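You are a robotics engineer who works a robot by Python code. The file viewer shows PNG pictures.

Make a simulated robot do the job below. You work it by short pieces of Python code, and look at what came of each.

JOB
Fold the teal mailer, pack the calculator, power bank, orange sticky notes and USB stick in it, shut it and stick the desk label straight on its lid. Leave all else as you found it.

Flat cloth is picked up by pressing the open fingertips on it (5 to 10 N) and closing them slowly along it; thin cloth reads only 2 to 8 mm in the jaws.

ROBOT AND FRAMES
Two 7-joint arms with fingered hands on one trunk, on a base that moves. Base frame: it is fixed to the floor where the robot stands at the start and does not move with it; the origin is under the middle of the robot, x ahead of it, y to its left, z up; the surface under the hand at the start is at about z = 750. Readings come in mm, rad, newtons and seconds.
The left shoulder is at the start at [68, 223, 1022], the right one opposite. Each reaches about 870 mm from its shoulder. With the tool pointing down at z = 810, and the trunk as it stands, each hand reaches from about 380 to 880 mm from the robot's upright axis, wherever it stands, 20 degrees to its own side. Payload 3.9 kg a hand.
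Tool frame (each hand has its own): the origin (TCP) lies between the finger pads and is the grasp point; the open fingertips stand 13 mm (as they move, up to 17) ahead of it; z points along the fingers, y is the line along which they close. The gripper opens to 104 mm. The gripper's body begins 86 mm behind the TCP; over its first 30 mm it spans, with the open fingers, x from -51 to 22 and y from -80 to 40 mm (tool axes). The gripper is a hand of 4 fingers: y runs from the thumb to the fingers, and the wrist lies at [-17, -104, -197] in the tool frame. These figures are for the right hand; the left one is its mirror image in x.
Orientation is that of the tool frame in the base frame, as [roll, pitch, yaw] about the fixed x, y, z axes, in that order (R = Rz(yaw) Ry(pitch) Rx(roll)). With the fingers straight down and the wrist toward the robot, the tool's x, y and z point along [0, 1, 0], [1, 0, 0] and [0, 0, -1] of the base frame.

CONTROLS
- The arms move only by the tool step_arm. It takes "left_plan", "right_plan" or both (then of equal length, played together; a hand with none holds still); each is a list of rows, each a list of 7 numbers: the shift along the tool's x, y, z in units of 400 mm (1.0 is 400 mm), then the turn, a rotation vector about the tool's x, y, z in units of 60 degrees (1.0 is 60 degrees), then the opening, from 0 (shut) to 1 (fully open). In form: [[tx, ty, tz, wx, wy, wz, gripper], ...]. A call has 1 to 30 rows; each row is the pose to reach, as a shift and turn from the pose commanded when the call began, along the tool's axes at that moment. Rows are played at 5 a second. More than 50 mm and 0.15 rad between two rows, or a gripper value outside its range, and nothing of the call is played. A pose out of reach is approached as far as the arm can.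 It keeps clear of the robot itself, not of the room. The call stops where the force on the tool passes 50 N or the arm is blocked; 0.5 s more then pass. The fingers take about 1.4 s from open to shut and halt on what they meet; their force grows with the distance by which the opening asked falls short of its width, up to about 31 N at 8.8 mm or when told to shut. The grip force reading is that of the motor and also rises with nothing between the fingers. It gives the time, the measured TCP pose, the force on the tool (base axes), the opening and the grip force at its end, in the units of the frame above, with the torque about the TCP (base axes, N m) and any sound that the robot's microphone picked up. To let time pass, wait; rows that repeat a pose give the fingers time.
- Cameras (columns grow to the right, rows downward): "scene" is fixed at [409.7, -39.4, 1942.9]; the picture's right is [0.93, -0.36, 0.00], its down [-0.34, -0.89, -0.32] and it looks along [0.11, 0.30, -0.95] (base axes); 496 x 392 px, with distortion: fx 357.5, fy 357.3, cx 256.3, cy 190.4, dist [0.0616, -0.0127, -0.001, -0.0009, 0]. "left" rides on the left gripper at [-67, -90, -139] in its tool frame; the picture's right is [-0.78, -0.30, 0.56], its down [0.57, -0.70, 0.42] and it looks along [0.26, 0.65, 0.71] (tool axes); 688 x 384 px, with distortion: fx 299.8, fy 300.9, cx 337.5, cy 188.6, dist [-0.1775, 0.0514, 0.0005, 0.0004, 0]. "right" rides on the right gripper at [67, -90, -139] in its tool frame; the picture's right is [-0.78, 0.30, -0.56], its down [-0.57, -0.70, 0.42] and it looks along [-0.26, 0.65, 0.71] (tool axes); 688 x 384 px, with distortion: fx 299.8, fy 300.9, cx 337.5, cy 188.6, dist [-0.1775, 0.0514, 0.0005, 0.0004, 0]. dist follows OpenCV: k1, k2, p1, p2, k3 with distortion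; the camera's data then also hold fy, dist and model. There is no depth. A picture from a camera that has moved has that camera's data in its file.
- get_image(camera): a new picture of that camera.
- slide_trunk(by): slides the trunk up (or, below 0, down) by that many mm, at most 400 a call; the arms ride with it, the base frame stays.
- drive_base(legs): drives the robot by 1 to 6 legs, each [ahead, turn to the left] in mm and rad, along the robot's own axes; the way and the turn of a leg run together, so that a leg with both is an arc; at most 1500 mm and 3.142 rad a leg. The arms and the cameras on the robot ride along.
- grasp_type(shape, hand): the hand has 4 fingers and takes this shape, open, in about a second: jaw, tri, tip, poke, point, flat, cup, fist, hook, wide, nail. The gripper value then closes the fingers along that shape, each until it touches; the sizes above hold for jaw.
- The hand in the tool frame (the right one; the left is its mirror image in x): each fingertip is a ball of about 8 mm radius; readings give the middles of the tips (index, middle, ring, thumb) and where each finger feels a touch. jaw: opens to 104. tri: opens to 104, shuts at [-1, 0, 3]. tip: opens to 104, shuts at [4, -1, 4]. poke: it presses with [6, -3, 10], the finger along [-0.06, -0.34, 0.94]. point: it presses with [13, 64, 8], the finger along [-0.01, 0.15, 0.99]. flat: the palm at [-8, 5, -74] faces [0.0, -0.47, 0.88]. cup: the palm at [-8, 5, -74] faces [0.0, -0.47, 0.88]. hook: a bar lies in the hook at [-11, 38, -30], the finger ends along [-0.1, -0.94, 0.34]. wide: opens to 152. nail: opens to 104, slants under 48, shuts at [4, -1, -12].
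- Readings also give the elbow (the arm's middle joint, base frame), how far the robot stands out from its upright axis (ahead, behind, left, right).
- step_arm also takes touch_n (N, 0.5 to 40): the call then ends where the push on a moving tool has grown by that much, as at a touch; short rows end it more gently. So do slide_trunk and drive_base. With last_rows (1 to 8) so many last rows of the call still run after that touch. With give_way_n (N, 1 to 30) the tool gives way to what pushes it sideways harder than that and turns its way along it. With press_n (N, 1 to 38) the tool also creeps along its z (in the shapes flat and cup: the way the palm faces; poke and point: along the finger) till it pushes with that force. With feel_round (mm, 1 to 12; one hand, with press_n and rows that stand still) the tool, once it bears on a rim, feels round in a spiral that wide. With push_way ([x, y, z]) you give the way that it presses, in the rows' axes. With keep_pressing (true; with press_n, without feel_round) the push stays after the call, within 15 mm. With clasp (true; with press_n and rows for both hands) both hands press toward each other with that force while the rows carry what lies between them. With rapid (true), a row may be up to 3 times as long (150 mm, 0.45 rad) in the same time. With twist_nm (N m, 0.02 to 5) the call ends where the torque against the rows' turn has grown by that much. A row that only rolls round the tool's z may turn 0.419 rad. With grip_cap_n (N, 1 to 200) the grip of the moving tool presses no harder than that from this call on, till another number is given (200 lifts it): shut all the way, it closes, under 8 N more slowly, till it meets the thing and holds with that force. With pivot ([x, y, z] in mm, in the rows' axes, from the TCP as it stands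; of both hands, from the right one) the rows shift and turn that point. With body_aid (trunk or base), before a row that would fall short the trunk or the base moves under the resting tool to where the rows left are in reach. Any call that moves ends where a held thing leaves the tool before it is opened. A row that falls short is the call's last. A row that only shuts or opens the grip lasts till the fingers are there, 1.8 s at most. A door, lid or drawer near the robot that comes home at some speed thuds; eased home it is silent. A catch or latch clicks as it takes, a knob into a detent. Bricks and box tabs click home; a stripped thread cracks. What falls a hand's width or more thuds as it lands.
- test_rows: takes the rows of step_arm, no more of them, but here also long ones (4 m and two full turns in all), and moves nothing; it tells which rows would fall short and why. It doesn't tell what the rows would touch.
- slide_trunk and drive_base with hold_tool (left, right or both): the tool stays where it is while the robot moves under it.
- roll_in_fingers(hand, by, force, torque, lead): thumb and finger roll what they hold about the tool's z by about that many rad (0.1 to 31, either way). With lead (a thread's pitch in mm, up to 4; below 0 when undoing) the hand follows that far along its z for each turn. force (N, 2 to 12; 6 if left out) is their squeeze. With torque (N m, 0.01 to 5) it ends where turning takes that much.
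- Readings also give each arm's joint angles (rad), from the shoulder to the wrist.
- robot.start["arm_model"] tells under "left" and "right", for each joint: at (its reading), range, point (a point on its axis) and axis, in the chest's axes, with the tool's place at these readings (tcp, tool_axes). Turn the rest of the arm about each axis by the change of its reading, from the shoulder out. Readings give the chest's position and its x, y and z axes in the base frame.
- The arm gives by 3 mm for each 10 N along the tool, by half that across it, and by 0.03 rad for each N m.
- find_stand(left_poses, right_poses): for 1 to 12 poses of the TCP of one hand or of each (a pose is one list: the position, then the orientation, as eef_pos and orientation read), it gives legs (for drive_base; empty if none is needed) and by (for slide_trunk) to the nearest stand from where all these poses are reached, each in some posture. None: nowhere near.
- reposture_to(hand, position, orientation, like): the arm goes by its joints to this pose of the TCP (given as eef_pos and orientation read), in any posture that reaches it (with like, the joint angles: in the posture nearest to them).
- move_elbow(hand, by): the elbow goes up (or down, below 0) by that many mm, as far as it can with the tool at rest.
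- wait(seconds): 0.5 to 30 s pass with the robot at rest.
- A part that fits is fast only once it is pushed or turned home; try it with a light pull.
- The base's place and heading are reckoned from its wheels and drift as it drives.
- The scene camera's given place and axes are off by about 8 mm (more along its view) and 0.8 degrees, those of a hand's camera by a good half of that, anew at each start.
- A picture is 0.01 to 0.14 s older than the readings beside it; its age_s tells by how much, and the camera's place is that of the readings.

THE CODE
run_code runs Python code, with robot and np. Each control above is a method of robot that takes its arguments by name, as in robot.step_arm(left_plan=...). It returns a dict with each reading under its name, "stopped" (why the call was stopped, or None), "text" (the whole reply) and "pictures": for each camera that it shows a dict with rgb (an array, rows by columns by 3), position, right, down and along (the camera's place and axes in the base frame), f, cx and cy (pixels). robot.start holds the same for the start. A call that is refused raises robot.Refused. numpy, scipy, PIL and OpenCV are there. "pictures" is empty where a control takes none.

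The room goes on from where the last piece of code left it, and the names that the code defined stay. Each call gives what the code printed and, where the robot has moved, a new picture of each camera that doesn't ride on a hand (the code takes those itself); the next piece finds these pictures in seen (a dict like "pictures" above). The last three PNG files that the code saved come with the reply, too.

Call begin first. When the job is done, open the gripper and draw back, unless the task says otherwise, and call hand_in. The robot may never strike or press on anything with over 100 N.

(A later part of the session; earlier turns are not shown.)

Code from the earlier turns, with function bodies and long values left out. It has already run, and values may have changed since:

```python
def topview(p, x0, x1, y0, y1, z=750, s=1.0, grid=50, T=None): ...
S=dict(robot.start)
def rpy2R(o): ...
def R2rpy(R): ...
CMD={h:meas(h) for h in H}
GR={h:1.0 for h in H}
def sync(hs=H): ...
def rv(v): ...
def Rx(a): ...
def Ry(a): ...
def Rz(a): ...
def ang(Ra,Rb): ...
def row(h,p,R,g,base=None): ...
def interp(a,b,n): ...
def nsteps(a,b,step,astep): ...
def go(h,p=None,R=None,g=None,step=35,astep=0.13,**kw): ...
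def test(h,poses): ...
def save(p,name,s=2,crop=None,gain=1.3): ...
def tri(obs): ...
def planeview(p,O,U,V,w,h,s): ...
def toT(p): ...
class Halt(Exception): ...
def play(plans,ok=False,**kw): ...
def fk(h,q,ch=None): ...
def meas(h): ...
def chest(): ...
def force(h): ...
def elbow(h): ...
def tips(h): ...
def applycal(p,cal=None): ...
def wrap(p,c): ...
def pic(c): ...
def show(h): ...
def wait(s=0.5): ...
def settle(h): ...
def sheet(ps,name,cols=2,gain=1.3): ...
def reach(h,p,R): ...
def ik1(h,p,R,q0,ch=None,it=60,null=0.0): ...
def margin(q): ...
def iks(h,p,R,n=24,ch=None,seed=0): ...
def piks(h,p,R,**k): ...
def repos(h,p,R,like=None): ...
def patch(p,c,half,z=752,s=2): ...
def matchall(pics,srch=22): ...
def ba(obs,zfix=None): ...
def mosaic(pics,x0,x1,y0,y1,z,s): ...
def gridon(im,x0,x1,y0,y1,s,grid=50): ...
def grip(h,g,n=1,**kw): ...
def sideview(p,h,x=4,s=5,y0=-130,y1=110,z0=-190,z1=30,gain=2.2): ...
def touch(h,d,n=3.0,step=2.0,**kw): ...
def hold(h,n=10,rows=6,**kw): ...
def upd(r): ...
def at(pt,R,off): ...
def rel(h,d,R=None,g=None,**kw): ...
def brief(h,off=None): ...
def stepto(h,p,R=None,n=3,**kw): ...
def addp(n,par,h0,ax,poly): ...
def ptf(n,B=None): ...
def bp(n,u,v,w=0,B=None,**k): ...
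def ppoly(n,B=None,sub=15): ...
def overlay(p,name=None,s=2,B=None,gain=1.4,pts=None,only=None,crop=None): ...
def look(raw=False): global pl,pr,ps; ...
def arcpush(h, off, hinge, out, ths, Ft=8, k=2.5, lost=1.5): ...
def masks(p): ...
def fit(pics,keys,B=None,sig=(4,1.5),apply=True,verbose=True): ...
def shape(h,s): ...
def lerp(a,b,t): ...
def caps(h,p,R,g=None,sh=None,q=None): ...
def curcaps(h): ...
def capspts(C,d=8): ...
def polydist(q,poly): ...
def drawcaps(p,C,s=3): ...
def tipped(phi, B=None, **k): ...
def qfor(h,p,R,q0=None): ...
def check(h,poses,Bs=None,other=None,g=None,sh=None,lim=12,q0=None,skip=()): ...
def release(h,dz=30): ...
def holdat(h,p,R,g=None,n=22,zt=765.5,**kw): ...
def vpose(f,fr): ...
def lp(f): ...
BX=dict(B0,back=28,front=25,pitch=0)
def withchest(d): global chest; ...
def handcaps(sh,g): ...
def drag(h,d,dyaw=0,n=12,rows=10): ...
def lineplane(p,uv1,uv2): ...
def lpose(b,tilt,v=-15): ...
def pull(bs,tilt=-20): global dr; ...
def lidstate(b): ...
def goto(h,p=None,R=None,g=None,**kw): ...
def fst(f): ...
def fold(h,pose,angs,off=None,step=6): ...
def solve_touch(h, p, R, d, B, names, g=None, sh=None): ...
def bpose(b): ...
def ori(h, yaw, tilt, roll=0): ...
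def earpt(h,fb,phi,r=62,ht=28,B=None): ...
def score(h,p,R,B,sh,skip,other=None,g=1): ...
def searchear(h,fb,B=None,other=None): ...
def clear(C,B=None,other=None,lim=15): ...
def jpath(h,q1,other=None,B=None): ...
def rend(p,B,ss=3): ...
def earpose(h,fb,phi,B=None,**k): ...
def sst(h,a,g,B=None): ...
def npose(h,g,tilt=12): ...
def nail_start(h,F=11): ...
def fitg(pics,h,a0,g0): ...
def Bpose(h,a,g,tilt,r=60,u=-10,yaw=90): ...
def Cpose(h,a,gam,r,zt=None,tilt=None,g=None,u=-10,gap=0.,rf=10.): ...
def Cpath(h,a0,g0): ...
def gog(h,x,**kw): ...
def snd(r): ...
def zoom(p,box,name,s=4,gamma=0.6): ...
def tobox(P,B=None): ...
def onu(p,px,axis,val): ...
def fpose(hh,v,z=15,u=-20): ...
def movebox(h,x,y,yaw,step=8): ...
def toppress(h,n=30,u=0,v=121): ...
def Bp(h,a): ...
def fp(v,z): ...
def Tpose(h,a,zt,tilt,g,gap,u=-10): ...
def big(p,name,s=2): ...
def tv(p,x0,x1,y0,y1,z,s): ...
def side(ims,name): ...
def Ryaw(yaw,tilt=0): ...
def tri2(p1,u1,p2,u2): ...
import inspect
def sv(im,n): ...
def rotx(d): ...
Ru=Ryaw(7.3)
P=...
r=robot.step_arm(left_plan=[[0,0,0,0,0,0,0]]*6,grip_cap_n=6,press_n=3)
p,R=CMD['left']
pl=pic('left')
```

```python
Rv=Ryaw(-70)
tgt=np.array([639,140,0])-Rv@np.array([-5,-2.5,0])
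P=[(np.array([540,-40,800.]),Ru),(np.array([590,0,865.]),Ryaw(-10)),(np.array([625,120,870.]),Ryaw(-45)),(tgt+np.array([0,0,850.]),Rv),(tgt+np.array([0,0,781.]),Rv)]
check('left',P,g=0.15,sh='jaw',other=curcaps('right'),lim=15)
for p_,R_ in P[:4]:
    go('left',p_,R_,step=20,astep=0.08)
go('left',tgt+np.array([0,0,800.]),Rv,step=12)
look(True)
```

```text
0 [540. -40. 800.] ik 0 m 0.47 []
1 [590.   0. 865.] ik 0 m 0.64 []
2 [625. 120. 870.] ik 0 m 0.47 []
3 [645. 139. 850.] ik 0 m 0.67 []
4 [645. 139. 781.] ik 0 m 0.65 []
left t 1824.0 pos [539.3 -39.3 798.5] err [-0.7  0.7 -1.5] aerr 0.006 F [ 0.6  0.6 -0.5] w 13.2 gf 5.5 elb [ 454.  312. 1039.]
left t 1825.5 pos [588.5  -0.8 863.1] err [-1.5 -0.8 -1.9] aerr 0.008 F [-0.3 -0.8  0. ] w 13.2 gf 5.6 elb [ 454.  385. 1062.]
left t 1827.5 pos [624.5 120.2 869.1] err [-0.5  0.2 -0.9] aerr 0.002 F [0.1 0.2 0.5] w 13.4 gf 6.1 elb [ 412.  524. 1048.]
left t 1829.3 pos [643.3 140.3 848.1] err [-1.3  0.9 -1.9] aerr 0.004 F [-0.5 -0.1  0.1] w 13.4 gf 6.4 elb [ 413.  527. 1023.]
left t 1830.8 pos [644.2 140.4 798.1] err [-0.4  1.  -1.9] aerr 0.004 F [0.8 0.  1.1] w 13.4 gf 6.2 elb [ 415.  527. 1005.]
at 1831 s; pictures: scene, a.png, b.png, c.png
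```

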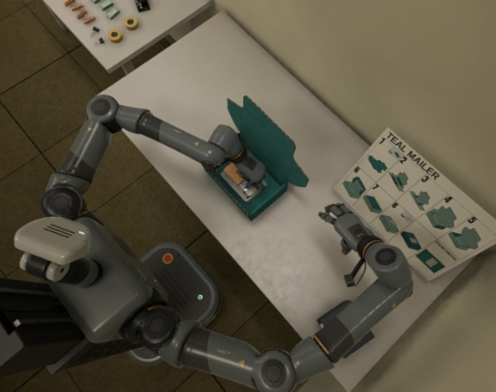

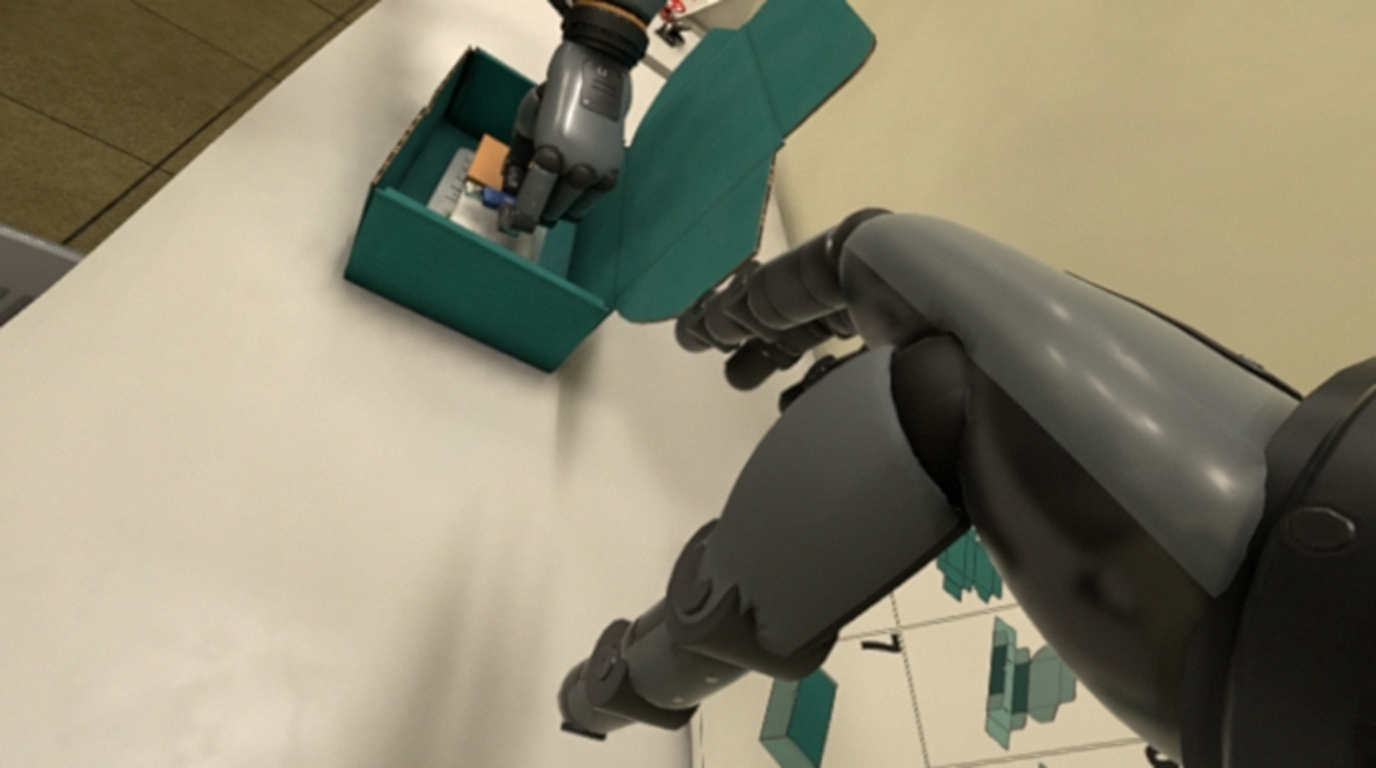

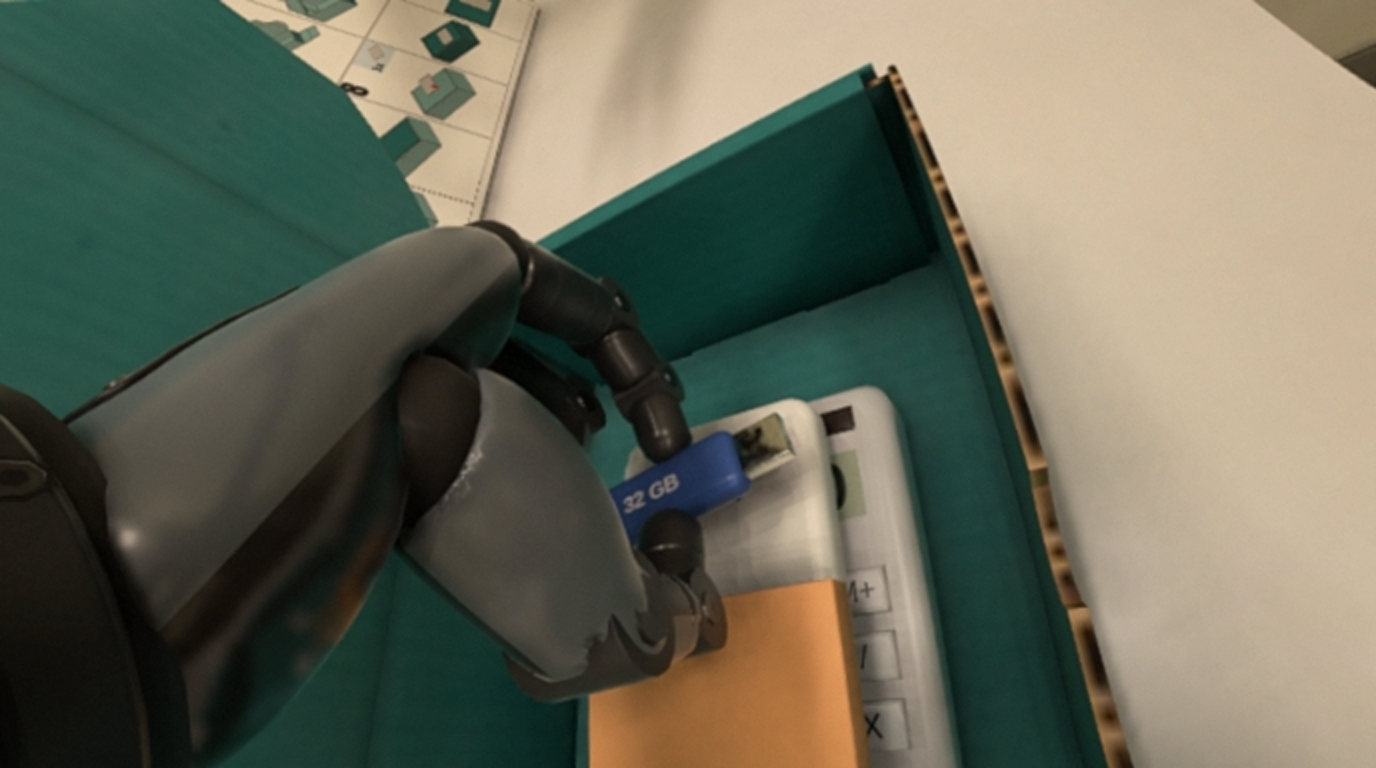

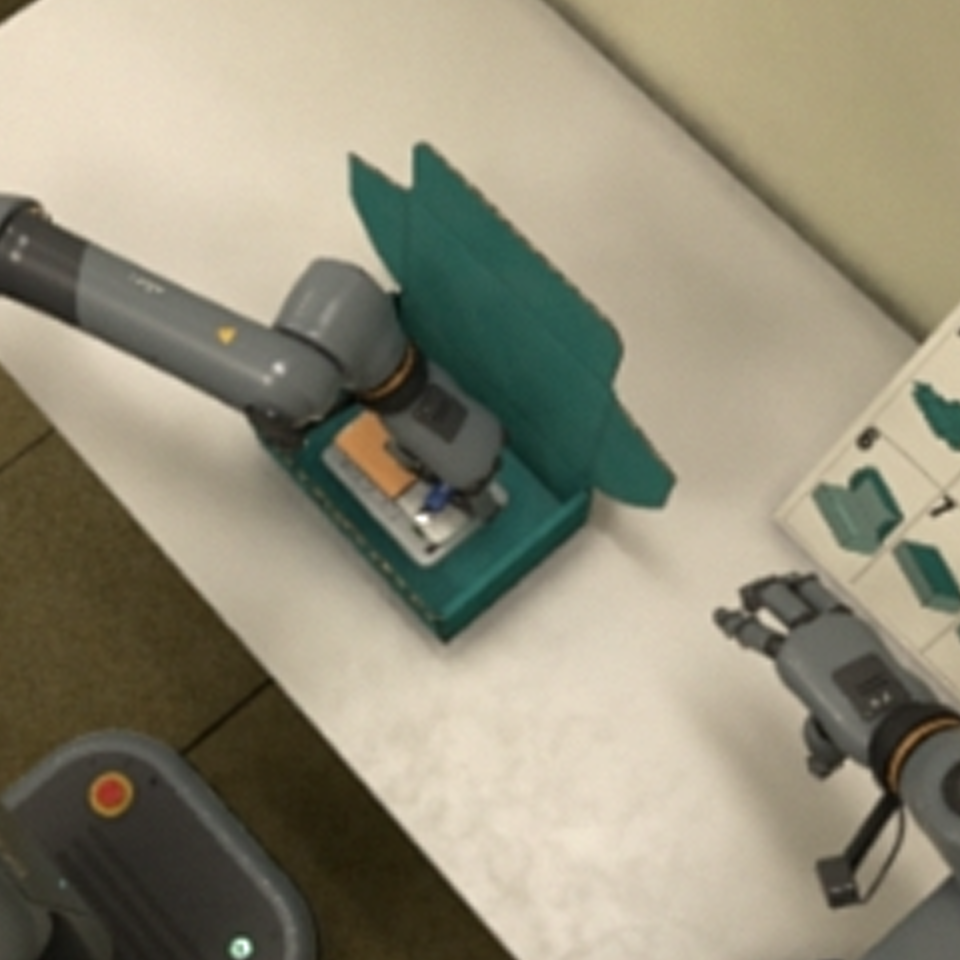

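```python
go('left',tgt+np.array([2,-5,794.]),Rv,step=5)
r=touch('left',np.array([0,0,-20.]),n=1.8,step=1.5)
print([l for l in S['text'].split('\n') if 'left_touch' in l])
pl=pic('left'); big(pl,'b.png')
```

```text
left t 1834.0 pos [646.1 134.2 792. ] err [-0.4 -0.1 -2. ] aerr 0.006 F [ 0.2 -1.  -0.6] w 13.4 gf 6.1 elb [ 418.  525. 1004.]
STOPPED: stopped in row 7 (left hand): the force on the tool changed by as much as was asked; the commanded pose now lies on the row's line, as far along as the tool got
left t 1836.0 pos [645.8 133.9 784.6] err [0. 0. 0.] aerr 0.000 F [-0.4 -1.3  0.3] w 13.4 gf 6.2 elb [420. 519. 996.]
['left_touch: [[-6.9, 6.5, -12.3], -, -, [-1.4, -14.3, -13.2]]']
at 1836 s; pictures: scene, b.png
```

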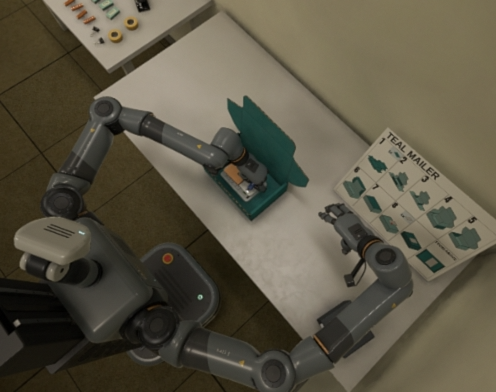

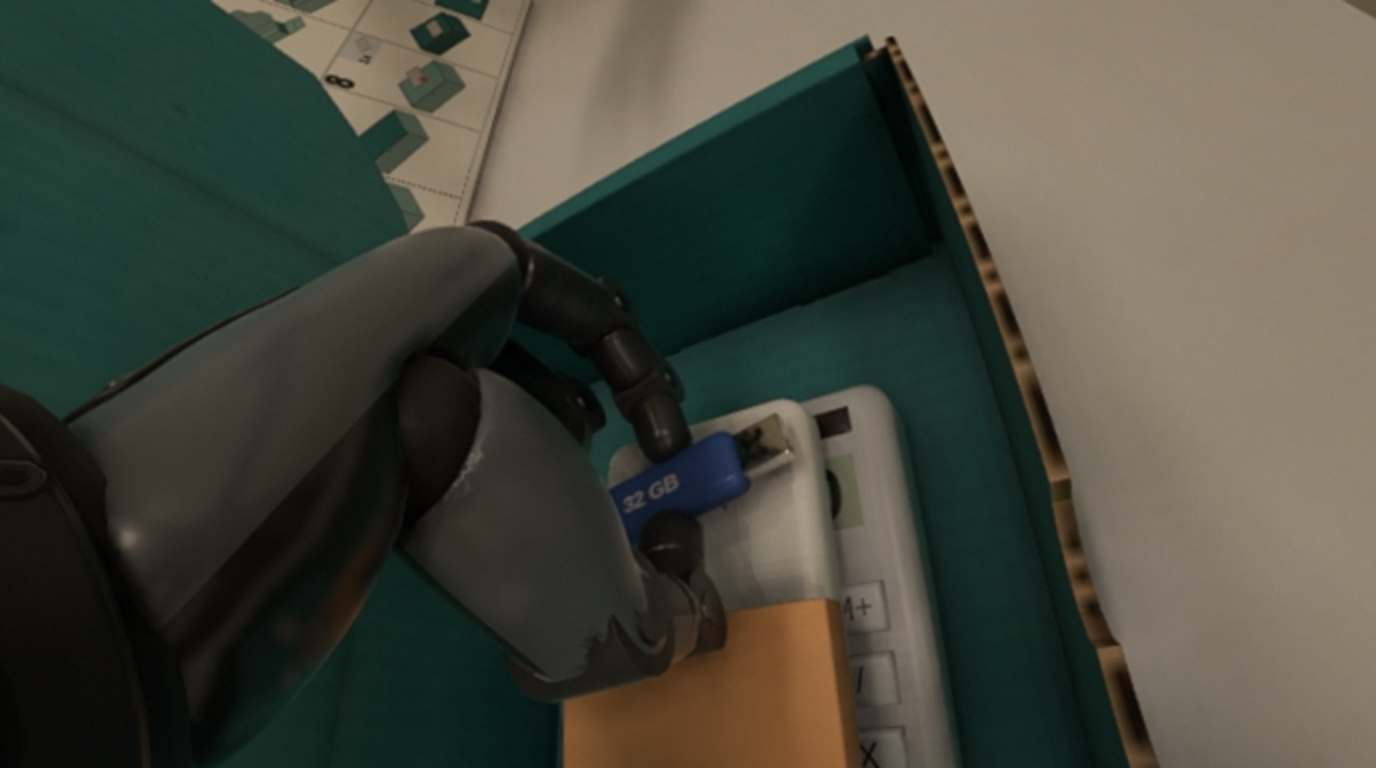

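```python
grip('left',0.22,4)
p,R=CMD['left']
go('left',p+np.array([0,0,20.]),R,step=5)
go('left',p+np.array([-10,20,110.]),R,step=20)
go('left',np.array([580,330,930.]),Ryaw(-65,10))
look()
```

```text
left t 1839.9 pos [646.  134.7 785.6] err [0.2 0.8 1. ] aerr 0.000 F [0.6 0.5 0.8] w 25.8 gf 0.0 elb [419. 529. 998.]
left t 1841.2 pos [645.1 135.5 807.2] err [-0.7  1.5  2.6] aerr 0.002 F [-0.4  0.1  0.4] w 24.0 gf 0.1 elb [ 420.  525. 1007.]
left t 1842.6 pos [636.7 155.8 895.4] err [0.9 1.9 0.8] aerr 0.002 F [0.2 0.6 0.3] w 23.9 gf 0.1 elb [ 405.  537. 1045.]
left t 1844.4 pos [580.6 330.7 932.7] err [0.6 0.7 2.7] aerr 0.005 F [ 0.4 -0.8  0.2] w 23.9 gf 0.1 elb [ 240.  646. 1067.]
at 1845 s; pictures: scene, a.png, b.png, c.png
```

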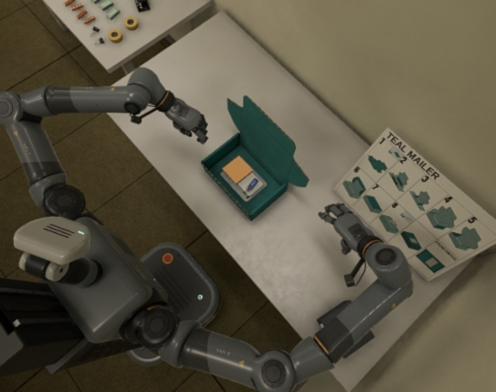

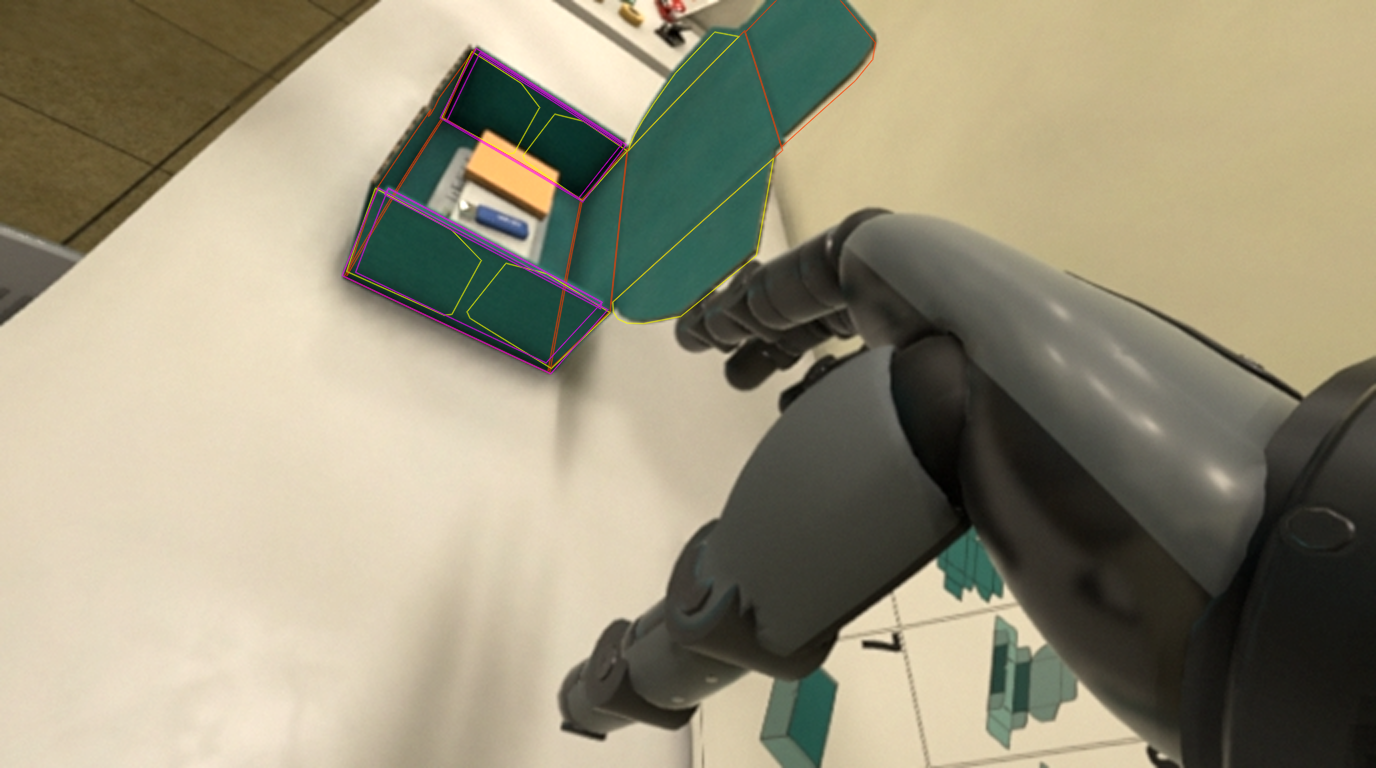

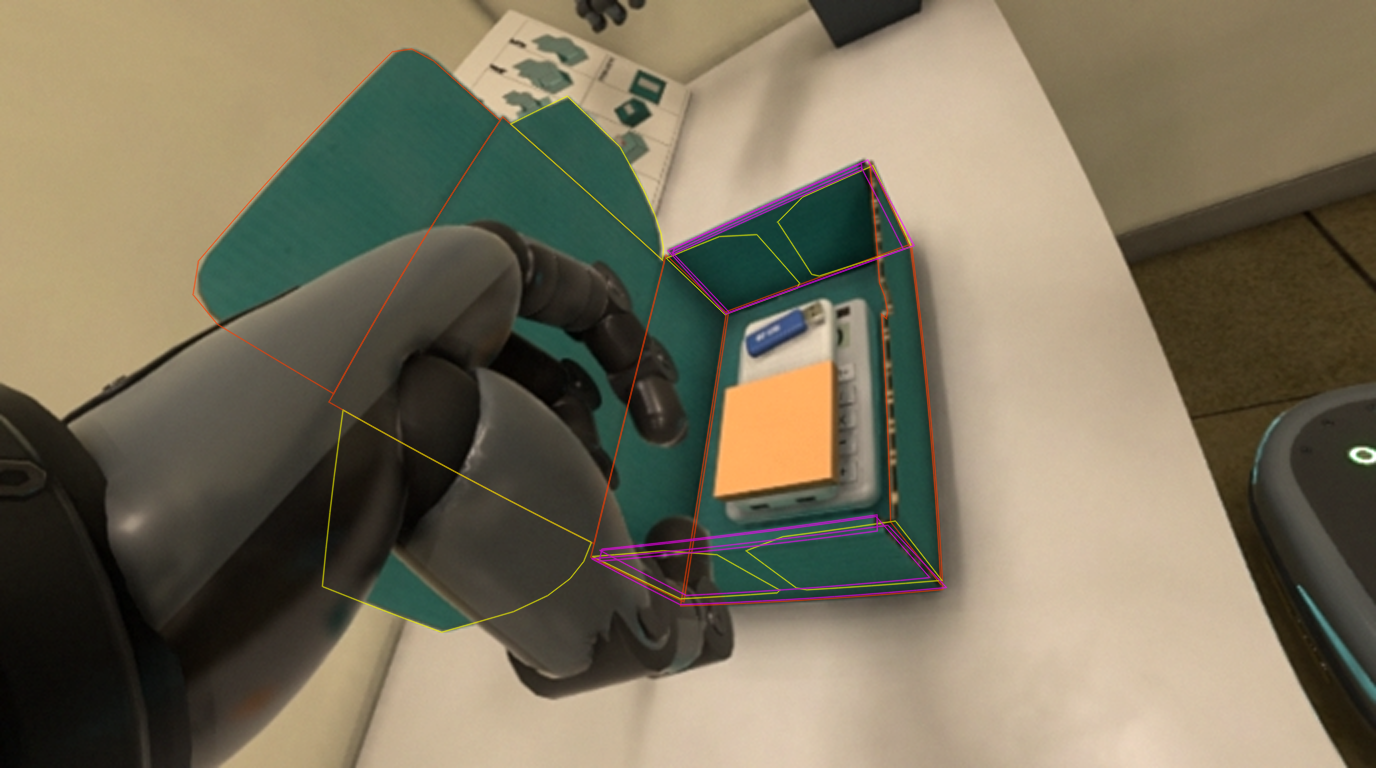

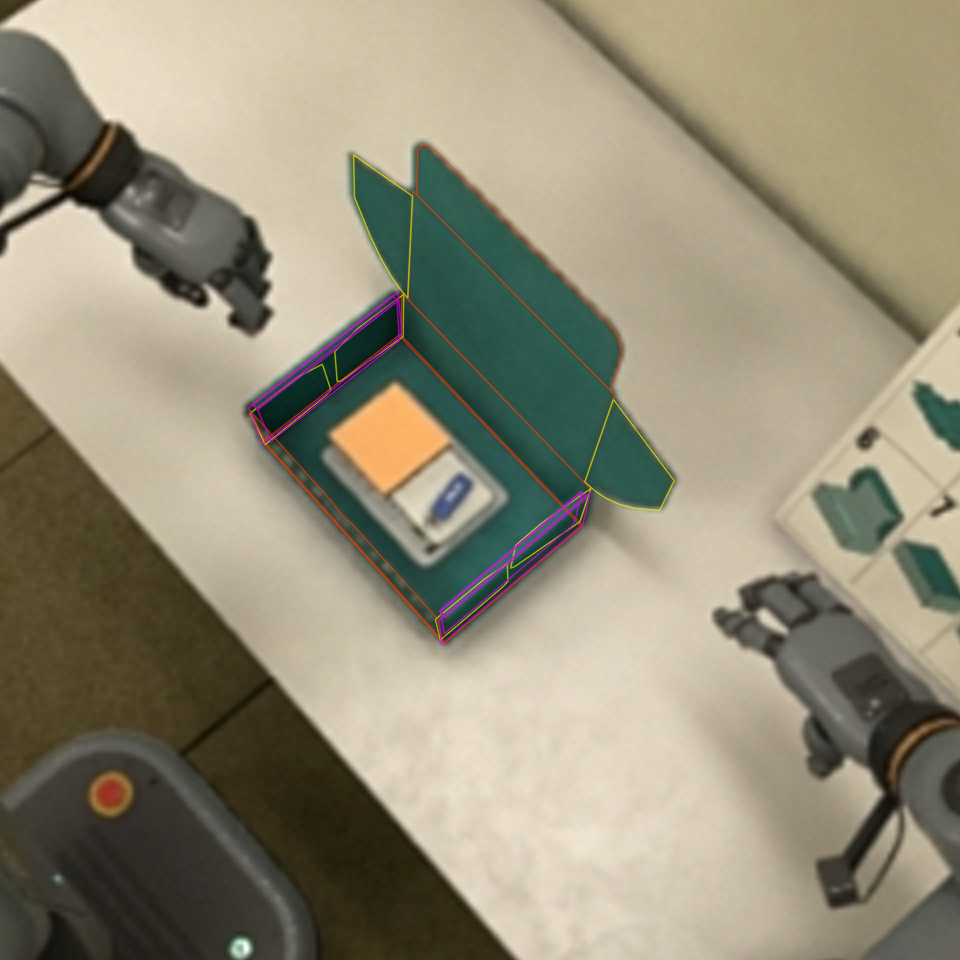

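```python
shape('left','jaw')
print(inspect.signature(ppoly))
np.set_printoptions(precision=1,suppress=True)
for n in ['lid','dustL','tuck','back','front']:
    print(n); print(ppoly(n))
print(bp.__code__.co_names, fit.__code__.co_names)
```

```text
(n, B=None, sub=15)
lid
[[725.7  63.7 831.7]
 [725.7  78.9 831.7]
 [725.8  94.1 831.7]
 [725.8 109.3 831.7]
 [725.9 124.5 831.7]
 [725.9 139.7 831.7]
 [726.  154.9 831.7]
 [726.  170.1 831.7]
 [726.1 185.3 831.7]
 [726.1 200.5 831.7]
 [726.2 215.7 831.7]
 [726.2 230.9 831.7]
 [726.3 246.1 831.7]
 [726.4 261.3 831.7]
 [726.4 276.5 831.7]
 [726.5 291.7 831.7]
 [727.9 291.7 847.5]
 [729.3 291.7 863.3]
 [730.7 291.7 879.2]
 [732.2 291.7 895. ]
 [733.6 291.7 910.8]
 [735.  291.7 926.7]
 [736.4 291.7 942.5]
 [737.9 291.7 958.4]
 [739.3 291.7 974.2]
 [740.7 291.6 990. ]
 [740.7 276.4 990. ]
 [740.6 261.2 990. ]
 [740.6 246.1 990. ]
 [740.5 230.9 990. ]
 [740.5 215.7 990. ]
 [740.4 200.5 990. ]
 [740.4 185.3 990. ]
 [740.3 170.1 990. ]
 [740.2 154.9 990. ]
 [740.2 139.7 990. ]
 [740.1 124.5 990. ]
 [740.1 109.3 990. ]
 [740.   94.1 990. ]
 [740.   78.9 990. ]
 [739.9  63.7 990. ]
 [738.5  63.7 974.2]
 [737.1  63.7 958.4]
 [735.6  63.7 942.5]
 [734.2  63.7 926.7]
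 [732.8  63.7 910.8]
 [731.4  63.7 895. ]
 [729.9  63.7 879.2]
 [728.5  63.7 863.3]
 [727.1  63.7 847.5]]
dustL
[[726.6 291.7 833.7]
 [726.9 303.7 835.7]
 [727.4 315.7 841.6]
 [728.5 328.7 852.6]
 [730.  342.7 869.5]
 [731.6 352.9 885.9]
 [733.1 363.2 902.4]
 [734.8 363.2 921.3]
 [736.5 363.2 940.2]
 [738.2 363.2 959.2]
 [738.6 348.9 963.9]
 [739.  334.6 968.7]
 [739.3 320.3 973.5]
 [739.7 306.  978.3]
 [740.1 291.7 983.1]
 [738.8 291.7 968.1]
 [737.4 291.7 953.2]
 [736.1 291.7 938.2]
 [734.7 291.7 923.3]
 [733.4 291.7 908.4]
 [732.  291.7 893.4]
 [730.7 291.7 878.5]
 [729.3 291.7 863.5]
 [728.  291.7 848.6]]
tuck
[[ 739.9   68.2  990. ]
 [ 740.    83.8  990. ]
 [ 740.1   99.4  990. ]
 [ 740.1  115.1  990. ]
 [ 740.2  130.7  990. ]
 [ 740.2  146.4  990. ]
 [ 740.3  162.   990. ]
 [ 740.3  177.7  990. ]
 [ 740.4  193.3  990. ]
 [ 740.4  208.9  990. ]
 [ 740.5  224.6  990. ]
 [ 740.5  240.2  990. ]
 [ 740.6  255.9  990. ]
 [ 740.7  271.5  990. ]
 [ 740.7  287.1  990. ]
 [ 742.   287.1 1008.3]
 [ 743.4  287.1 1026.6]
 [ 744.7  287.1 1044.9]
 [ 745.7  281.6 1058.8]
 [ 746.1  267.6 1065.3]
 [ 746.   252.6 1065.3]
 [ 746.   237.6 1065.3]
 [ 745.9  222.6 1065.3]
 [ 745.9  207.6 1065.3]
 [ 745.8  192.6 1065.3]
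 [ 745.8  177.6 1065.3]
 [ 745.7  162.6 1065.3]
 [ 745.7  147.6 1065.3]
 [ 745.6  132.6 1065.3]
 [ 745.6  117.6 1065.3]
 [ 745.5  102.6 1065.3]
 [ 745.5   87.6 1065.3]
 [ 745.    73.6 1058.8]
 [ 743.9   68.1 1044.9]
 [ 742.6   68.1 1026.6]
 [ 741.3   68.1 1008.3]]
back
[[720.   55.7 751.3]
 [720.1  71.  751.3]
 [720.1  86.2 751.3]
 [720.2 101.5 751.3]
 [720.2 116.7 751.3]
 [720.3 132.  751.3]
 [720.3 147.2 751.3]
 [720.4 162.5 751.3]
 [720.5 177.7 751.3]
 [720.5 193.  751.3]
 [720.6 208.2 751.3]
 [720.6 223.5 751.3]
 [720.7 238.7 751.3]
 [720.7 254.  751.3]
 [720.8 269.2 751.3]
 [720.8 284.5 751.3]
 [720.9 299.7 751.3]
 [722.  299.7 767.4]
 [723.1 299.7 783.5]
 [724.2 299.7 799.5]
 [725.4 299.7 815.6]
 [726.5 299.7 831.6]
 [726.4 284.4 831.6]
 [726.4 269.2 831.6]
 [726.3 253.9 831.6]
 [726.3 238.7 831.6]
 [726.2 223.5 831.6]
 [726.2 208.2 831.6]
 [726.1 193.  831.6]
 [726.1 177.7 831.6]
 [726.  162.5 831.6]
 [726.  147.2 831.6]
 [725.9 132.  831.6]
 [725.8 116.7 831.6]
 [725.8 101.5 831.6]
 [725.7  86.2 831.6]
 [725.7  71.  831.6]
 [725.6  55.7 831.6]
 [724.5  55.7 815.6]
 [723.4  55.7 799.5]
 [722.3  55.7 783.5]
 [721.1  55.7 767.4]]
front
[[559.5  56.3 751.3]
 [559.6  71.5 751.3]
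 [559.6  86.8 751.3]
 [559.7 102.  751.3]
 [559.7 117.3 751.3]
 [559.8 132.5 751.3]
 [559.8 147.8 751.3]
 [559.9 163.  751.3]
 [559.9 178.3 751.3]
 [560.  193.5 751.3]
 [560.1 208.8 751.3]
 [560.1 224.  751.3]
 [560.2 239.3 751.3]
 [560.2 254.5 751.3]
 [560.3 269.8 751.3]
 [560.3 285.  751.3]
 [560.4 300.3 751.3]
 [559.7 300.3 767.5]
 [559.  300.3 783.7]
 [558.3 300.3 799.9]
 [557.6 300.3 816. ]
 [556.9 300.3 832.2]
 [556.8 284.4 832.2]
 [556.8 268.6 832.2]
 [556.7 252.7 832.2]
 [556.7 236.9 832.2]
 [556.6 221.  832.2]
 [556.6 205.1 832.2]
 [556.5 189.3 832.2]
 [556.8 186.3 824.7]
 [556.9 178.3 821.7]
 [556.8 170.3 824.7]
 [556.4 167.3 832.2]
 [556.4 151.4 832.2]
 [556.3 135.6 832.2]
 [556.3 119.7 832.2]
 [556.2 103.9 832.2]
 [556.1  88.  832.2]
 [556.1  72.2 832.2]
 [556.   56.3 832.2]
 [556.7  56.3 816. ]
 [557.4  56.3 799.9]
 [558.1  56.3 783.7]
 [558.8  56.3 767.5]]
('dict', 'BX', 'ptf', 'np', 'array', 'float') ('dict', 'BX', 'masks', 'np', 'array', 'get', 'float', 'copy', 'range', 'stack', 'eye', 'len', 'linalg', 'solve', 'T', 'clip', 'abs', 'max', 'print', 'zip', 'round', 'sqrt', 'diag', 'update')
at 1848 s; pictures: scene
```

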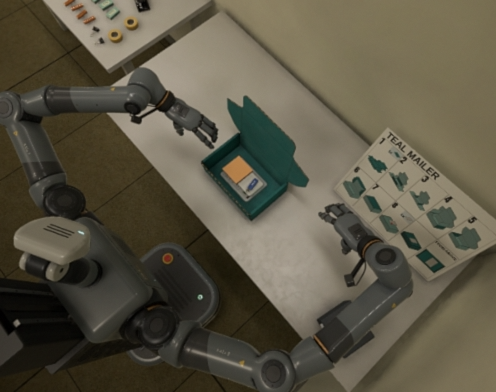

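```python
np.set_printoptions(precision=2,suppress=True)
def lidframe(B=None):
    B=B or BX
    P=ppoly('lid',B)
    # corners
    yaw=np.radians(B['yaw']); ey=np.array([-np.sin(yaw),np.cos(yaw),0]); ex=np.array([np.cos(yaw),np.sin(yaw),0])
    H=(P[0]+P[15])/2
    a=np.radians(B['back']+B['lid'])   # 90 = upright, 180 = shut
    es=np.cos(a)*ex+np.sin(a)*np.array([0,0,1.]); nin=-np.sin(a)*ex+np.cos(a)*np.array([0,0,1.])
    return H,es,ey,nin
def dframe(h,th,B=None):
    H,es,ey,nin=lidframe(B); sg=1 if h=='left' else -1; t=np.radians(th)
    d=sg*np.cos(t)*ey+np.sin(t)*nin; no=-np.cos(t)*nin+sg*np.sin(t)*ey
    return H+sg*114*ey,es,d,no
def dpose(h,th,lead=0,rho=18,s=120,dd=28,pitch=0,B=None,back=0):
    O,es,d,no=dframe(h,th,B)
    _,_,d2,no2=dframe(h,th+lead,B)
    r=np.radians(rho); z=-np.cos(r)*es-np.sin(r)*d2; y=no2
    pt=np.radians(pitch); z,y=np.cos(pt)*z-np.sin(pt)*y, np.cos(pt)*y+np.sin(pt)*z
    R=np.stack([np.cross(y,z),y,z],1)
    return O+s*es+dd*d-back*z,R
print(lidframe(), dpose('left',0))
for dz in [0,120,240]:
  for dx in [0,60]:
    withchest(np.array([dx,0,dz*1.]))
    print('== dx',dx,'dz',dz)
    for th in [0,60,110]:
        print('th',th); piks('left',*dpose('left',th))
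withchest(np.zeros(3))
```

```text
(array([726.06, 177.7 , 831.67]), array([ 0.09, -0.  ,  1.  ]), array([0., 1., 0.]), array([-1.  ,  0.  ,  0.09])) (array([737.32, 319.66, 951.18]), array([[-0.02,  1.  , -0.09],
       [ 0.95, -0.  , -0.31],
       [-0.31, -0.09, -0.95]]))
== dx 0 dz 0
th 0
[ 1.3   1.13 -0.83  1.72  1.42 -1.32  0.97] m 0.69 elb [ 375.  579. 1016.] wr [ 650.  397. 1142.]
[ 1.48  1.19 -1.09  1.33 -1.47  1.2  -2.55] m 0.45 elb [ 372.  576. 1054.] wr [ 650.  397. 1142.]
[ 2.26 -0.34  2.22  1.72  1.87  1.41  2.32] m 0.06 elb [ 372.  184. 1101.] wr [ 650.  397. 1142.]
[ 2.07 -0.38  1.84  1.35 -1.15 -1.54 -0.41] m 0.02 elb [ 389.  188. 1064.] wr [ 650.  397. 1142.]
[ 1.08  0.11  0.18  1.56  0.28 -1.99  0.39] m 0.01 elb [433. 365. 870.] wr [ 650.  397. 1142.]
th 60
[ 2.05  1.03 -1.7   1.45 -1.65  1.53 -1.26] m 0.47 elb [ 378.  504. 1158.] wr [ 611.  254. 1145.]
[ 1.97  1.07 -1.63  1.84  1.42 -1.59  2.24] m 0.41 elb [ 379.  519. 1142.] wr [ 611.  254. 1145.]
[ 1.14 -0.31  0.22  1.47 -0.84 -2.    0.96] m 0.01 elb [403. 248. 872.] wr [ 611.  254. 1145.]
[ 1.11 -0.33  0.41  1.78  2.14  2.01 -2.57] m 0.00 elb [400. 251. 864.] wr [ 611.  254. 1145.]
th 110
[ 2.25  0.5  -2.07  1.25  2.05 -1.84  2.79] m 0.17 elb [ 401.  352. 1183.] wr [ 691.  158. 1138.]
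[ 2.14  0.51 -2.03  0.86 -1.3   1.94 -0.71] m 0.07 elb [ 418.  364. 1157.] wr [ 691.  158. 1138.]
== dx 60 dz 0
th 0
[ 1.4   1.34 -1.    1.6  -1.48  1.22 -2.43] m 0.57 elb [ 395.  607. 1053.] wr [ 650.  397. 1142.]
[ 1.23  1.31 -0.79  1.98  1.47 -1.3   1.08] m 0.53 elb [ 395.  611. 1025.] wr [ 650.  397. 1142.]
[-0.79  2.48  1.04  1.81  2.02 -0.81  0.92] m 0.08 elb [ 336.  555. 1166.] wr [ 650.  397. 1142.]
[ 2.46 -0.4   2.36  1.98  1.82  1.4   2.21] m 0.00 elb [ 392.  158. 1124.] wr [ 650.  397. 1142.]
th 60
[ 2.1   1.15 -1.7   1.7  -1.63  1.58 -1.14] m 0.42 elb [ 411.  531. 1167.] wr [ 611.  254. 1145.]
[ 2.04  1.19 -1.65  2.08  1.48 -1.63  2.35] m 0.38 elb [ 410.  543. 1155.] wr [ 611.  254. 1145.]
th 110
[ 2.26  0.66 -2.06  1.21 -1.21  1.91 -0.53] m 0.10 elb [ 451.  397. 1193.] wr [ 691.  158. 1138.]
[ 2.42  0.6  -2.13  1.56  2.17 -1.77  2.92] m 0.08 elb [ 424.  371. 1224.] wr [ 691.  158. 1138.]
== dx 0 dz 120
th 0
[ 0.89  0.94 -0.61  1.78  1.08 -1.32  0.93] m 0.69 elb [ 367.  571. 1026.] wr [ 650.  397. 1142.]
[ 1.26  1.18 -1.1   1.43 -1.58  1.   -2.51] m 0.49 elb [ 367.  588. 1126.] wr [ 650.  397. 1142.]
[ 0.75  0.27 -0.06  1.69  0.49 -1.74  0.52] m 0.27 elb [382. 428. 918.] wr [ 650.  397. 1142.]
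[ 2.15 -0.4   2.4   1.79  2.05  1.24  2.16] m 0.00 elb [ 379.  177. 1184.] wr [ 650.  397. 1142.]
th 60
[ 1.85  0.99 -1.72  1.55 -1.8   1.41 -1.08] m 0.60 elb [ 401.  510. 1232.] wr [ 611.  254. 1145.]
[ 1.61  1.03 -1.52  1.92  1.14 -1.58  2.36] m 0.43 elb [ 403.  536. 1180.] wr [ 611.  254. 1145.]
[ 0.75 -0.27  0.21  1.84  2.36  1.9  -2.38] m 0.11 elb [356. 284. 906.] wr [ 611.  254. 1145.]
[ 0.77 -0.18 -0.09  1.59 -0.6  -1.93  1.18] m 0.08 elb [364. 298. 908.] wr [ 611.  254. 1145.]
th 110
[ 1.95  0.5  -1.98  0.97 -1.39  1.81 -0.53] m 0.20 elb [ 442.  376. 1226.] wr [ 691.  158. 1138.]
[ 2.08  0.47 -2.08  1.36  1.97 -1.68  2.96] m 0.04 elb [ 428.  359. 1259.] wr [ 691.  158. 1138.]
== dx 60 dz 120
th 0
[ 1.15  1.32 -1.    1.7  -1.63  1.01 -2.39] m 0.62 elb [ 389.  617. 1127.] wr [ 650.  397. 1142.]
[ 0.79  1.12 -0.6   2.05  1.13 -1.28  1.06] m 0.46 elb [ 388.  609. 1039.] wr [ 650.  397. 1142.]
[ 0.6   0.44 -0.15  1.98  0.64 -1.77  0.7 ] m 0.24 elb [407. 479. 902.] wr [ 650.  397. 1142.]
[-0.91  2.54  0.86  1.93  1.75 -0.5   1.13] m 0.02 elb [ 359.  550. 1270.] wr [ 650.  397. 1142.]
th 60
[ 1.9   1.1  -1.72  1.8  -1.8   1.46 -0.95] m 0.55 elb [ 439.  533. 1244.] wr [ 611.  254. 1145.]
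[ 1.64  1.15 -1.54  2.17  1.16 -1.63  2.48] m 0.35 elb [ 441.  559. 1192.] wr [ 611.  254. 1145.]
[ 0.59 -0.3   0.09  2.09  2.31  2.   -2.44] m 0.01 elb [382. 282. 880.] wr [ 611.  254. 1145.]
[ 0.62 -0.26 -0.15  1.82 -0.73 -2.    1.09] m 0.01 elb [389. 283. 884.] wr [ 611.  254. 1145.]
th 110
[ 2.04  0.63 -2.01  1.3  -1.32  1.77 -0.34] m 0.23 elb [ 486.  404. 1259.] wr [ 691.  158. 1138.]
== dx 0 dz 240
th 0
[ 0.97  1.08 -1.09  1.76  1.07 -0.88  1.07] m 0.76 elb [ 357.  589. 1171.] wr [ 650.  397. 1142.]
[ 0.57  0.55 -0.38  1.69  0.68 -1.34  0.69] m 0.67 elb [ 336.  505. 1027.] wr [ 650.  397. 1142.]
[ 1.14  1.1  -1.22  1.39 -1.65  0.77 -2.51] m 0.49 elb [ 370.  584. 1206.] wr [ 650.  397. 1142.]
th 60
[ 1.66  0.88 -1.76  1.52 -1.97  1.28 -0.93] m 0.72 elb [ 426.  499. 1297.] wr [ 611.  254. 1145.]
[ 1.17  0.89 -1.34  1.84  0.76 -1.61  2.35] m 0.40 elb [ 406.  537. 1181.] wr [ 611.  254. 1145.]
[ 0.53 -0.03 -0.31  1.58 -0.43 -1.77  1.42] m 0.24 elb [322. 349. 981.] wr [ 611.  254. 1145.]
[ 0.49 -0.22  0.11  1.79  2.48  1.69 -2.2 ] m 0.18 elb [306. 307. 980.] wr [ 611.  254. 1145.]
th 110
[ 1.71  0.41 -1.92  0.9  -1.53  1.7  -0.43] m 0.30 elb [ 460.  372. 1273.] wr [ 691.  158. 1138.]
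[ 0.87 -0.4   0.29  1.29  1.93  2.01 -1.41] m 0.00 elb [ 360.  246. 1053.] wr [ 691.  158. 1138.]
[ 0.91 -0.36  0.1   0.92 -0.91 -2.01  2.15] m 0.00 elb [ 368.  246. 1061.] wr [ 691.  158. 1138.]
== dx 60 dz 240
th 0
[ 1.05  1.25 -1.16  1.66 -1.77  0.78 -2.35] m 0.66 elb [ 395.  613. 1213.] wr [ 650.  397. 1142.]
[ 0.4   0.56 -0.33  1.94  0.63 -1.42  0.73] m 0.58 elb [ 351.  517. 1002.] wr [ 650.  397. 1142.]
[ 0.71  1.13 -0.86  2.    0.93 -1.    1.12] m 0.51 elb [ 372.  613. 1140.] wr [ 650.  397. 1142.]
th 60
[ 1.7   0.97 -1.79  1.77 -1.99  1.34 -0.78] m 0.67 elb [ 471.  519. 1311.] wr [ 611.  254. 1145.]
[ 1.1   0.98 -1.32  2.08  0.73 -1.7   2.45] m 0.31 elb [ 446.  562. 1178.] wr [ 611.  254. 1145.]
[ 0.35 -0.09 -0.35  1.8  -0.56 -1.82  1.35] m 0.19 elb [334. 336. 957.] wr [ 611.  254. 1145.]
[ 0.3  -0.22 -0.01  2.02  2.48  1.77 -2.23] m 0.18 elb [320. 309. 957.] wr [ 611.  254. 1145.]
th 110
[ 1.79  0.54 -1.96  1.24 -1.47  1.68 -0.23] m 0.33 elb [ 514.  400. 1303.] wr [ 691.  158. 1138.]
[ 1.76  0.58 -1.88  1.64  1.67 -1.71 -3.  ] m 0.00 elb [ 512.  414. 1302.] wr [ 691.  158. 1138.]
at 1848 s; pictures: none, as the robot has not moved
```

```python
def boxpt(u,v,z,B=None):
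    B=B or BX; a=np.radians(B['yaw'])
    return np.array([B['x']+u*np.cos(a)-v*np.sin(a),B['y']+u*np.sin(a)+v*np.cos(a),z])
def apose(h,dz=0,u=-35):
    sg=1 if h=='left' else -1
    return boxpt(u,sg*121,824+dz),ori(h,90,0)
check('right',[(np.array([640,-80,950.]),ori('right',85,5)),apose('right',60),apose('right')],g=0.35,sh='jaw',other=curcaps('left'))
oth=caps('right',*apose('right'),g=0.05,sh='jaw',q=qfor('right',*apose('right'))[0] if isinstance(qfor('right',*apose('right')),tuple) else qfor('right',*apose('right')))
ths=[0,0,30,60,90,105,120]
for pitch in [0,-12,12]:
    print('pitch',pitch)
    P=[dpose('left',0,back=45,pitch=pitch)]+[dpose('left',t,lead=min(t,6),pitch=pitch) for t in ths[1:]]
    check('left',P,Bs=[dict(BX,dustL=t) for t in ths],g=0.03,sh='jaw',other=oth,lim=8)
```

```text
0 [640. -80. 950.] ik 0 m 0.61 []
1 [605.  57. 884.] ik 0 m 0.87 []
2 [605.  57. 824.] ik 0 m 0.86 [(12, 'thumb2', 'sideR')]
pitch 0
0 [741. 334. 994.] ik 0 m 0.75 []
1 [737. 320. 951.] ik 0 m 0.78 [(0, 'index2', 'dustL'), (0, 'middle2', 'dustL'), (0, 'ring2', 'dustL'), (1, 'thumb2', 'dustL')]
2 [723. 316. 952.] ik 0 m 0.55 [(-3, 'ring2', 'dustL'), (-1, 'middle2', 'dustL'), (0, 'thumb2', 'dustL'), (1, 'index2', 'dustL')]
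3 [713. 306. 953.] ik 0 m 0.28 [(-3, 'ring2', 'dustL'), (-1, 'middle2', 'dustL'), (0, 'thumb2', 'dustL'), (1, 'index2', 'dustL')]
4 [709. 292. 954.] ik 0 m 0.16 [(-2, 'ring2', 'dustL'), (-1, 'thumb2', 'dustL'), (0, 'middle2', 'dustL'), (2, 'index2', 'dustL')]
5 [710. 285. 954.] ik 0 m 0.13 [(-2, 'ring2', 'dustL'), (-1, 'thumb2', 'dustL'), (0, 'middle2', 'dustL'), (2, 'index2', 'dustL')]
6 [713. 278. 953.] ik 2 m 0.00 [(-2, 'ring2', 'dustL'), (-1, 'thumb2', 'dustL'), (0, 'j7', 'tuck'), (0, 'middle2', 'dustL'), (0, 'thumb0', 'lid'), (0, 'thumb0', 'tuck'), (2, 'index2', 'dustL')]
pitch -12
0 [732. 333. 994.] ik 0 m 0.61 []
1 [737. 320. 951.] ik 0 m 0.58 [(0, 'index2', 'dustL'), (0, 'middle2', 'dustL'), (0, 'ring2', 'dustL'), (0, 'thumb2', 'dustL')]
2 [723. 316. 952.] ik 0 m 0.47 [(-3, 'ring2', 'dustL'), (-1, 'middle2', 'dustL'), (-1, 'thumb2', 'dustL'), (1, 'index2', 'dustL')]
3 [713. 306. 953.] ik 0 m 0.16 [(-3, 'ring2', 'dustL'), (-1, 'thumb2', 'dustL'), (0, 'middle2', 'dustL'), (2, 'index2', 'dustL')]
4 [709. 292. 954.] ik 0 m 0.10 [(-2, 'ring2', 'dustL'), (-2, 'thumb2', 'dustL'), (1, 'middle2', 'dustL'), (2, 'index2', 'dustL'), (4, 'cam', 'tuck')]
5 [710. 285. 954.] ik 0 m 0.00 [(-2, 'ring2', 'dustL'), (-2, 'thumb2', 'dustL'), (-1, 'j7', 'tuck'), (1, 'middle2', 'dustL'), (3, 'index2', 'dustL'), (6, 'camarm', 'tuck'), (6, 'thumb0', 'lid')]
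6 [713. 278. 953.] ik 156 m 0.00 [(-29, 'j7', 'tuck'), (-21, 'flange', 'tuck'), (-10, 'j6', 'tuck'), (-8, 'fore', 'tuck'), (-7, 'thumb0', 'lid'), (-7, 'thumb0', 'tuck'), (-5, 'palm', 'tuck')]
pitch 12
0 [750. 333. 992.] ik 0 m 0.56 []
1 [737. 320. 951.] ik 0 m 0.65 [(-2, 'index2', 'dustL'), (-2, 'middle2', 'dustL'), (-1, 'ring2', 'dustL'), (1, 'thumb2', 'dustL')]
2 [723. 316. 952.] ik 0 m 0.58 [(-4, 'ring2', 'dustL'), (-2, 'middle2', 'dustL'), (-1, 'index2', 'dustL'), (1, 'thumb2', 'dustL')]
3 [713. 306. 953.] ik 0 m 0.39 [(-3, 'ring2', 'dustL'), (-2, 'middle2', 'dustL'), (0, 'index2', 'dustL'), (0, 'thumb2', 'dustL'), (8, 'thumb1', 'dustL')]
4 [709. 292. 954.] ik 0 m 0.25 [(-3, 'ring2', 'dustL'), (-1, 'middle2', 'dustL'), (0, 'index2', 'dustL'), (0, 'thumb2', 'dustL'), (7, 'thumb1', 'dustL')]
5 [710. 285. 954.] ik 0 m 0.12 [(-2, 'ring2', 'dustL'), (-1, 'middle2', 'dustL'), (-1, 'thumb2', 'dustL'), (1, 'index2', 'dustL'), (7, 'thumb1', 'dustL')]
6 [713. 278. 953.] ik 0 m 0.00 [(-2, 'ring2', 'dustL'), (-1, 'middle2', 'dustL'), (-1, 'thumb2', 'dustL'), (1, 'index2', 'dustL'), (7, 'thumb0', 'tuck'), (7, 'thumb1', 'dustL'), (7, 'thumb1', 'lid')]
at 1848 s; pictures: none, as the robot has not moved
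```

```python
go('right',np.array([640,-80,950.]),ori('right',85,5),g=0.35)
go('right',*apose('right',60),g=0.35)
go('right',*apose('right'),g=0.35,step=12)
grip('right',0,4,grip_cap_n=10)
print([l for l in S['text'].split('\n') if 'right_touch' in l])
P=[(np.array([620,400,1000.]),Ryaw(-40)),(np.array([660,380,1040.]),Ryaw(-10)),dpose('left',0,back=75,pitch=8),dpose('left',0,back=45,pitch=8)]
check('left',P,g=0.4,sh='jaw',other=curcaps('right'))
for p_,R_ in P: go('left',p_,R_,g=0.4)
look()
```

```text
right t 1851.6 pos [640.9 -80.7 951.4] err [ 0.9 -0.7  1.4] aerr 0.003 F [ 0.1 -0.7 -0.3] w 34.3 gf 0.1 elb [ 326. -303. 1065.]
right t 1853.4 pos [606.1  57.7 884.5] err [1.3 0.6 0.5] aerr 0.004 F [-0.   0.4 -0.9] w 37.4 gf 0.0 elb [ 369. -273. 1057.]
right t 1854.8 pos [605.9  57.5 824.8] err [1.1 0.3 0.8] aerr 0.004 F [0.6 0.3 0.2] w 37.4 gf 0.0 elb [ 367. -276. 1037.]
right t 1857.4 pos [605.7  57.1 824.8] err [ 0.9 -0.   0.8] aerr 0.005 F [-0.4 -0.6 -0.3] w 6.0 gf 9.9 elb [ 367. -276. 1037.]
['right_touch: [[7.6, 0.0, 3.4], [-11.8, -0.2, 2.9], [-30.2, -0.8, -0.2], [0.0, -9.4, 2.8]]']
0 [ 620.  400. 1000.] ik 0 m 0.53 []
1 [ 660.  380. 1040.] ik 0 m 0.58 []
2 [ 754.  343. 1021.] ik 0 m 0.56 []
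3 [747. 333. 993.] ik 0 m 0.62 []
left t 1858.9 pos [ 619.3  401.4 1000.8] err [-0.7  1.4  0.8] aerr 0.007 F [-0.1 -0.6  0. ] w 49.4 gf 1.3 elb [ 256.  640. 1082.]
left t 1860.5 pos [ 658.8  381.4 1040.2] err [-1.2  1.4  0.2] aerr 0.006 F [-0.4  0.   0.4] w 40.3 gf 0.0 elb [ 306.  613. 1085.]
left t 1861.8 pos [ 753.4  343.2 1020.8] err [-0.7  0.6  0.2] aerr 0.008 F [-0.7 -0.4  0.2] w 40.6 gf 0.0 elb [ 396.  539. 1077.]
left t 1862.4 pos [747.3 334.4 995.1] err [-0.1  1.   2.3] aerr 0.006 F [-0.9 -0.1 -1. ] w 40.6 gf 0.1 elb [ 390.  551. 1065.]
at 1862 s; pictures: scene, a.png, b.png, c.png
```

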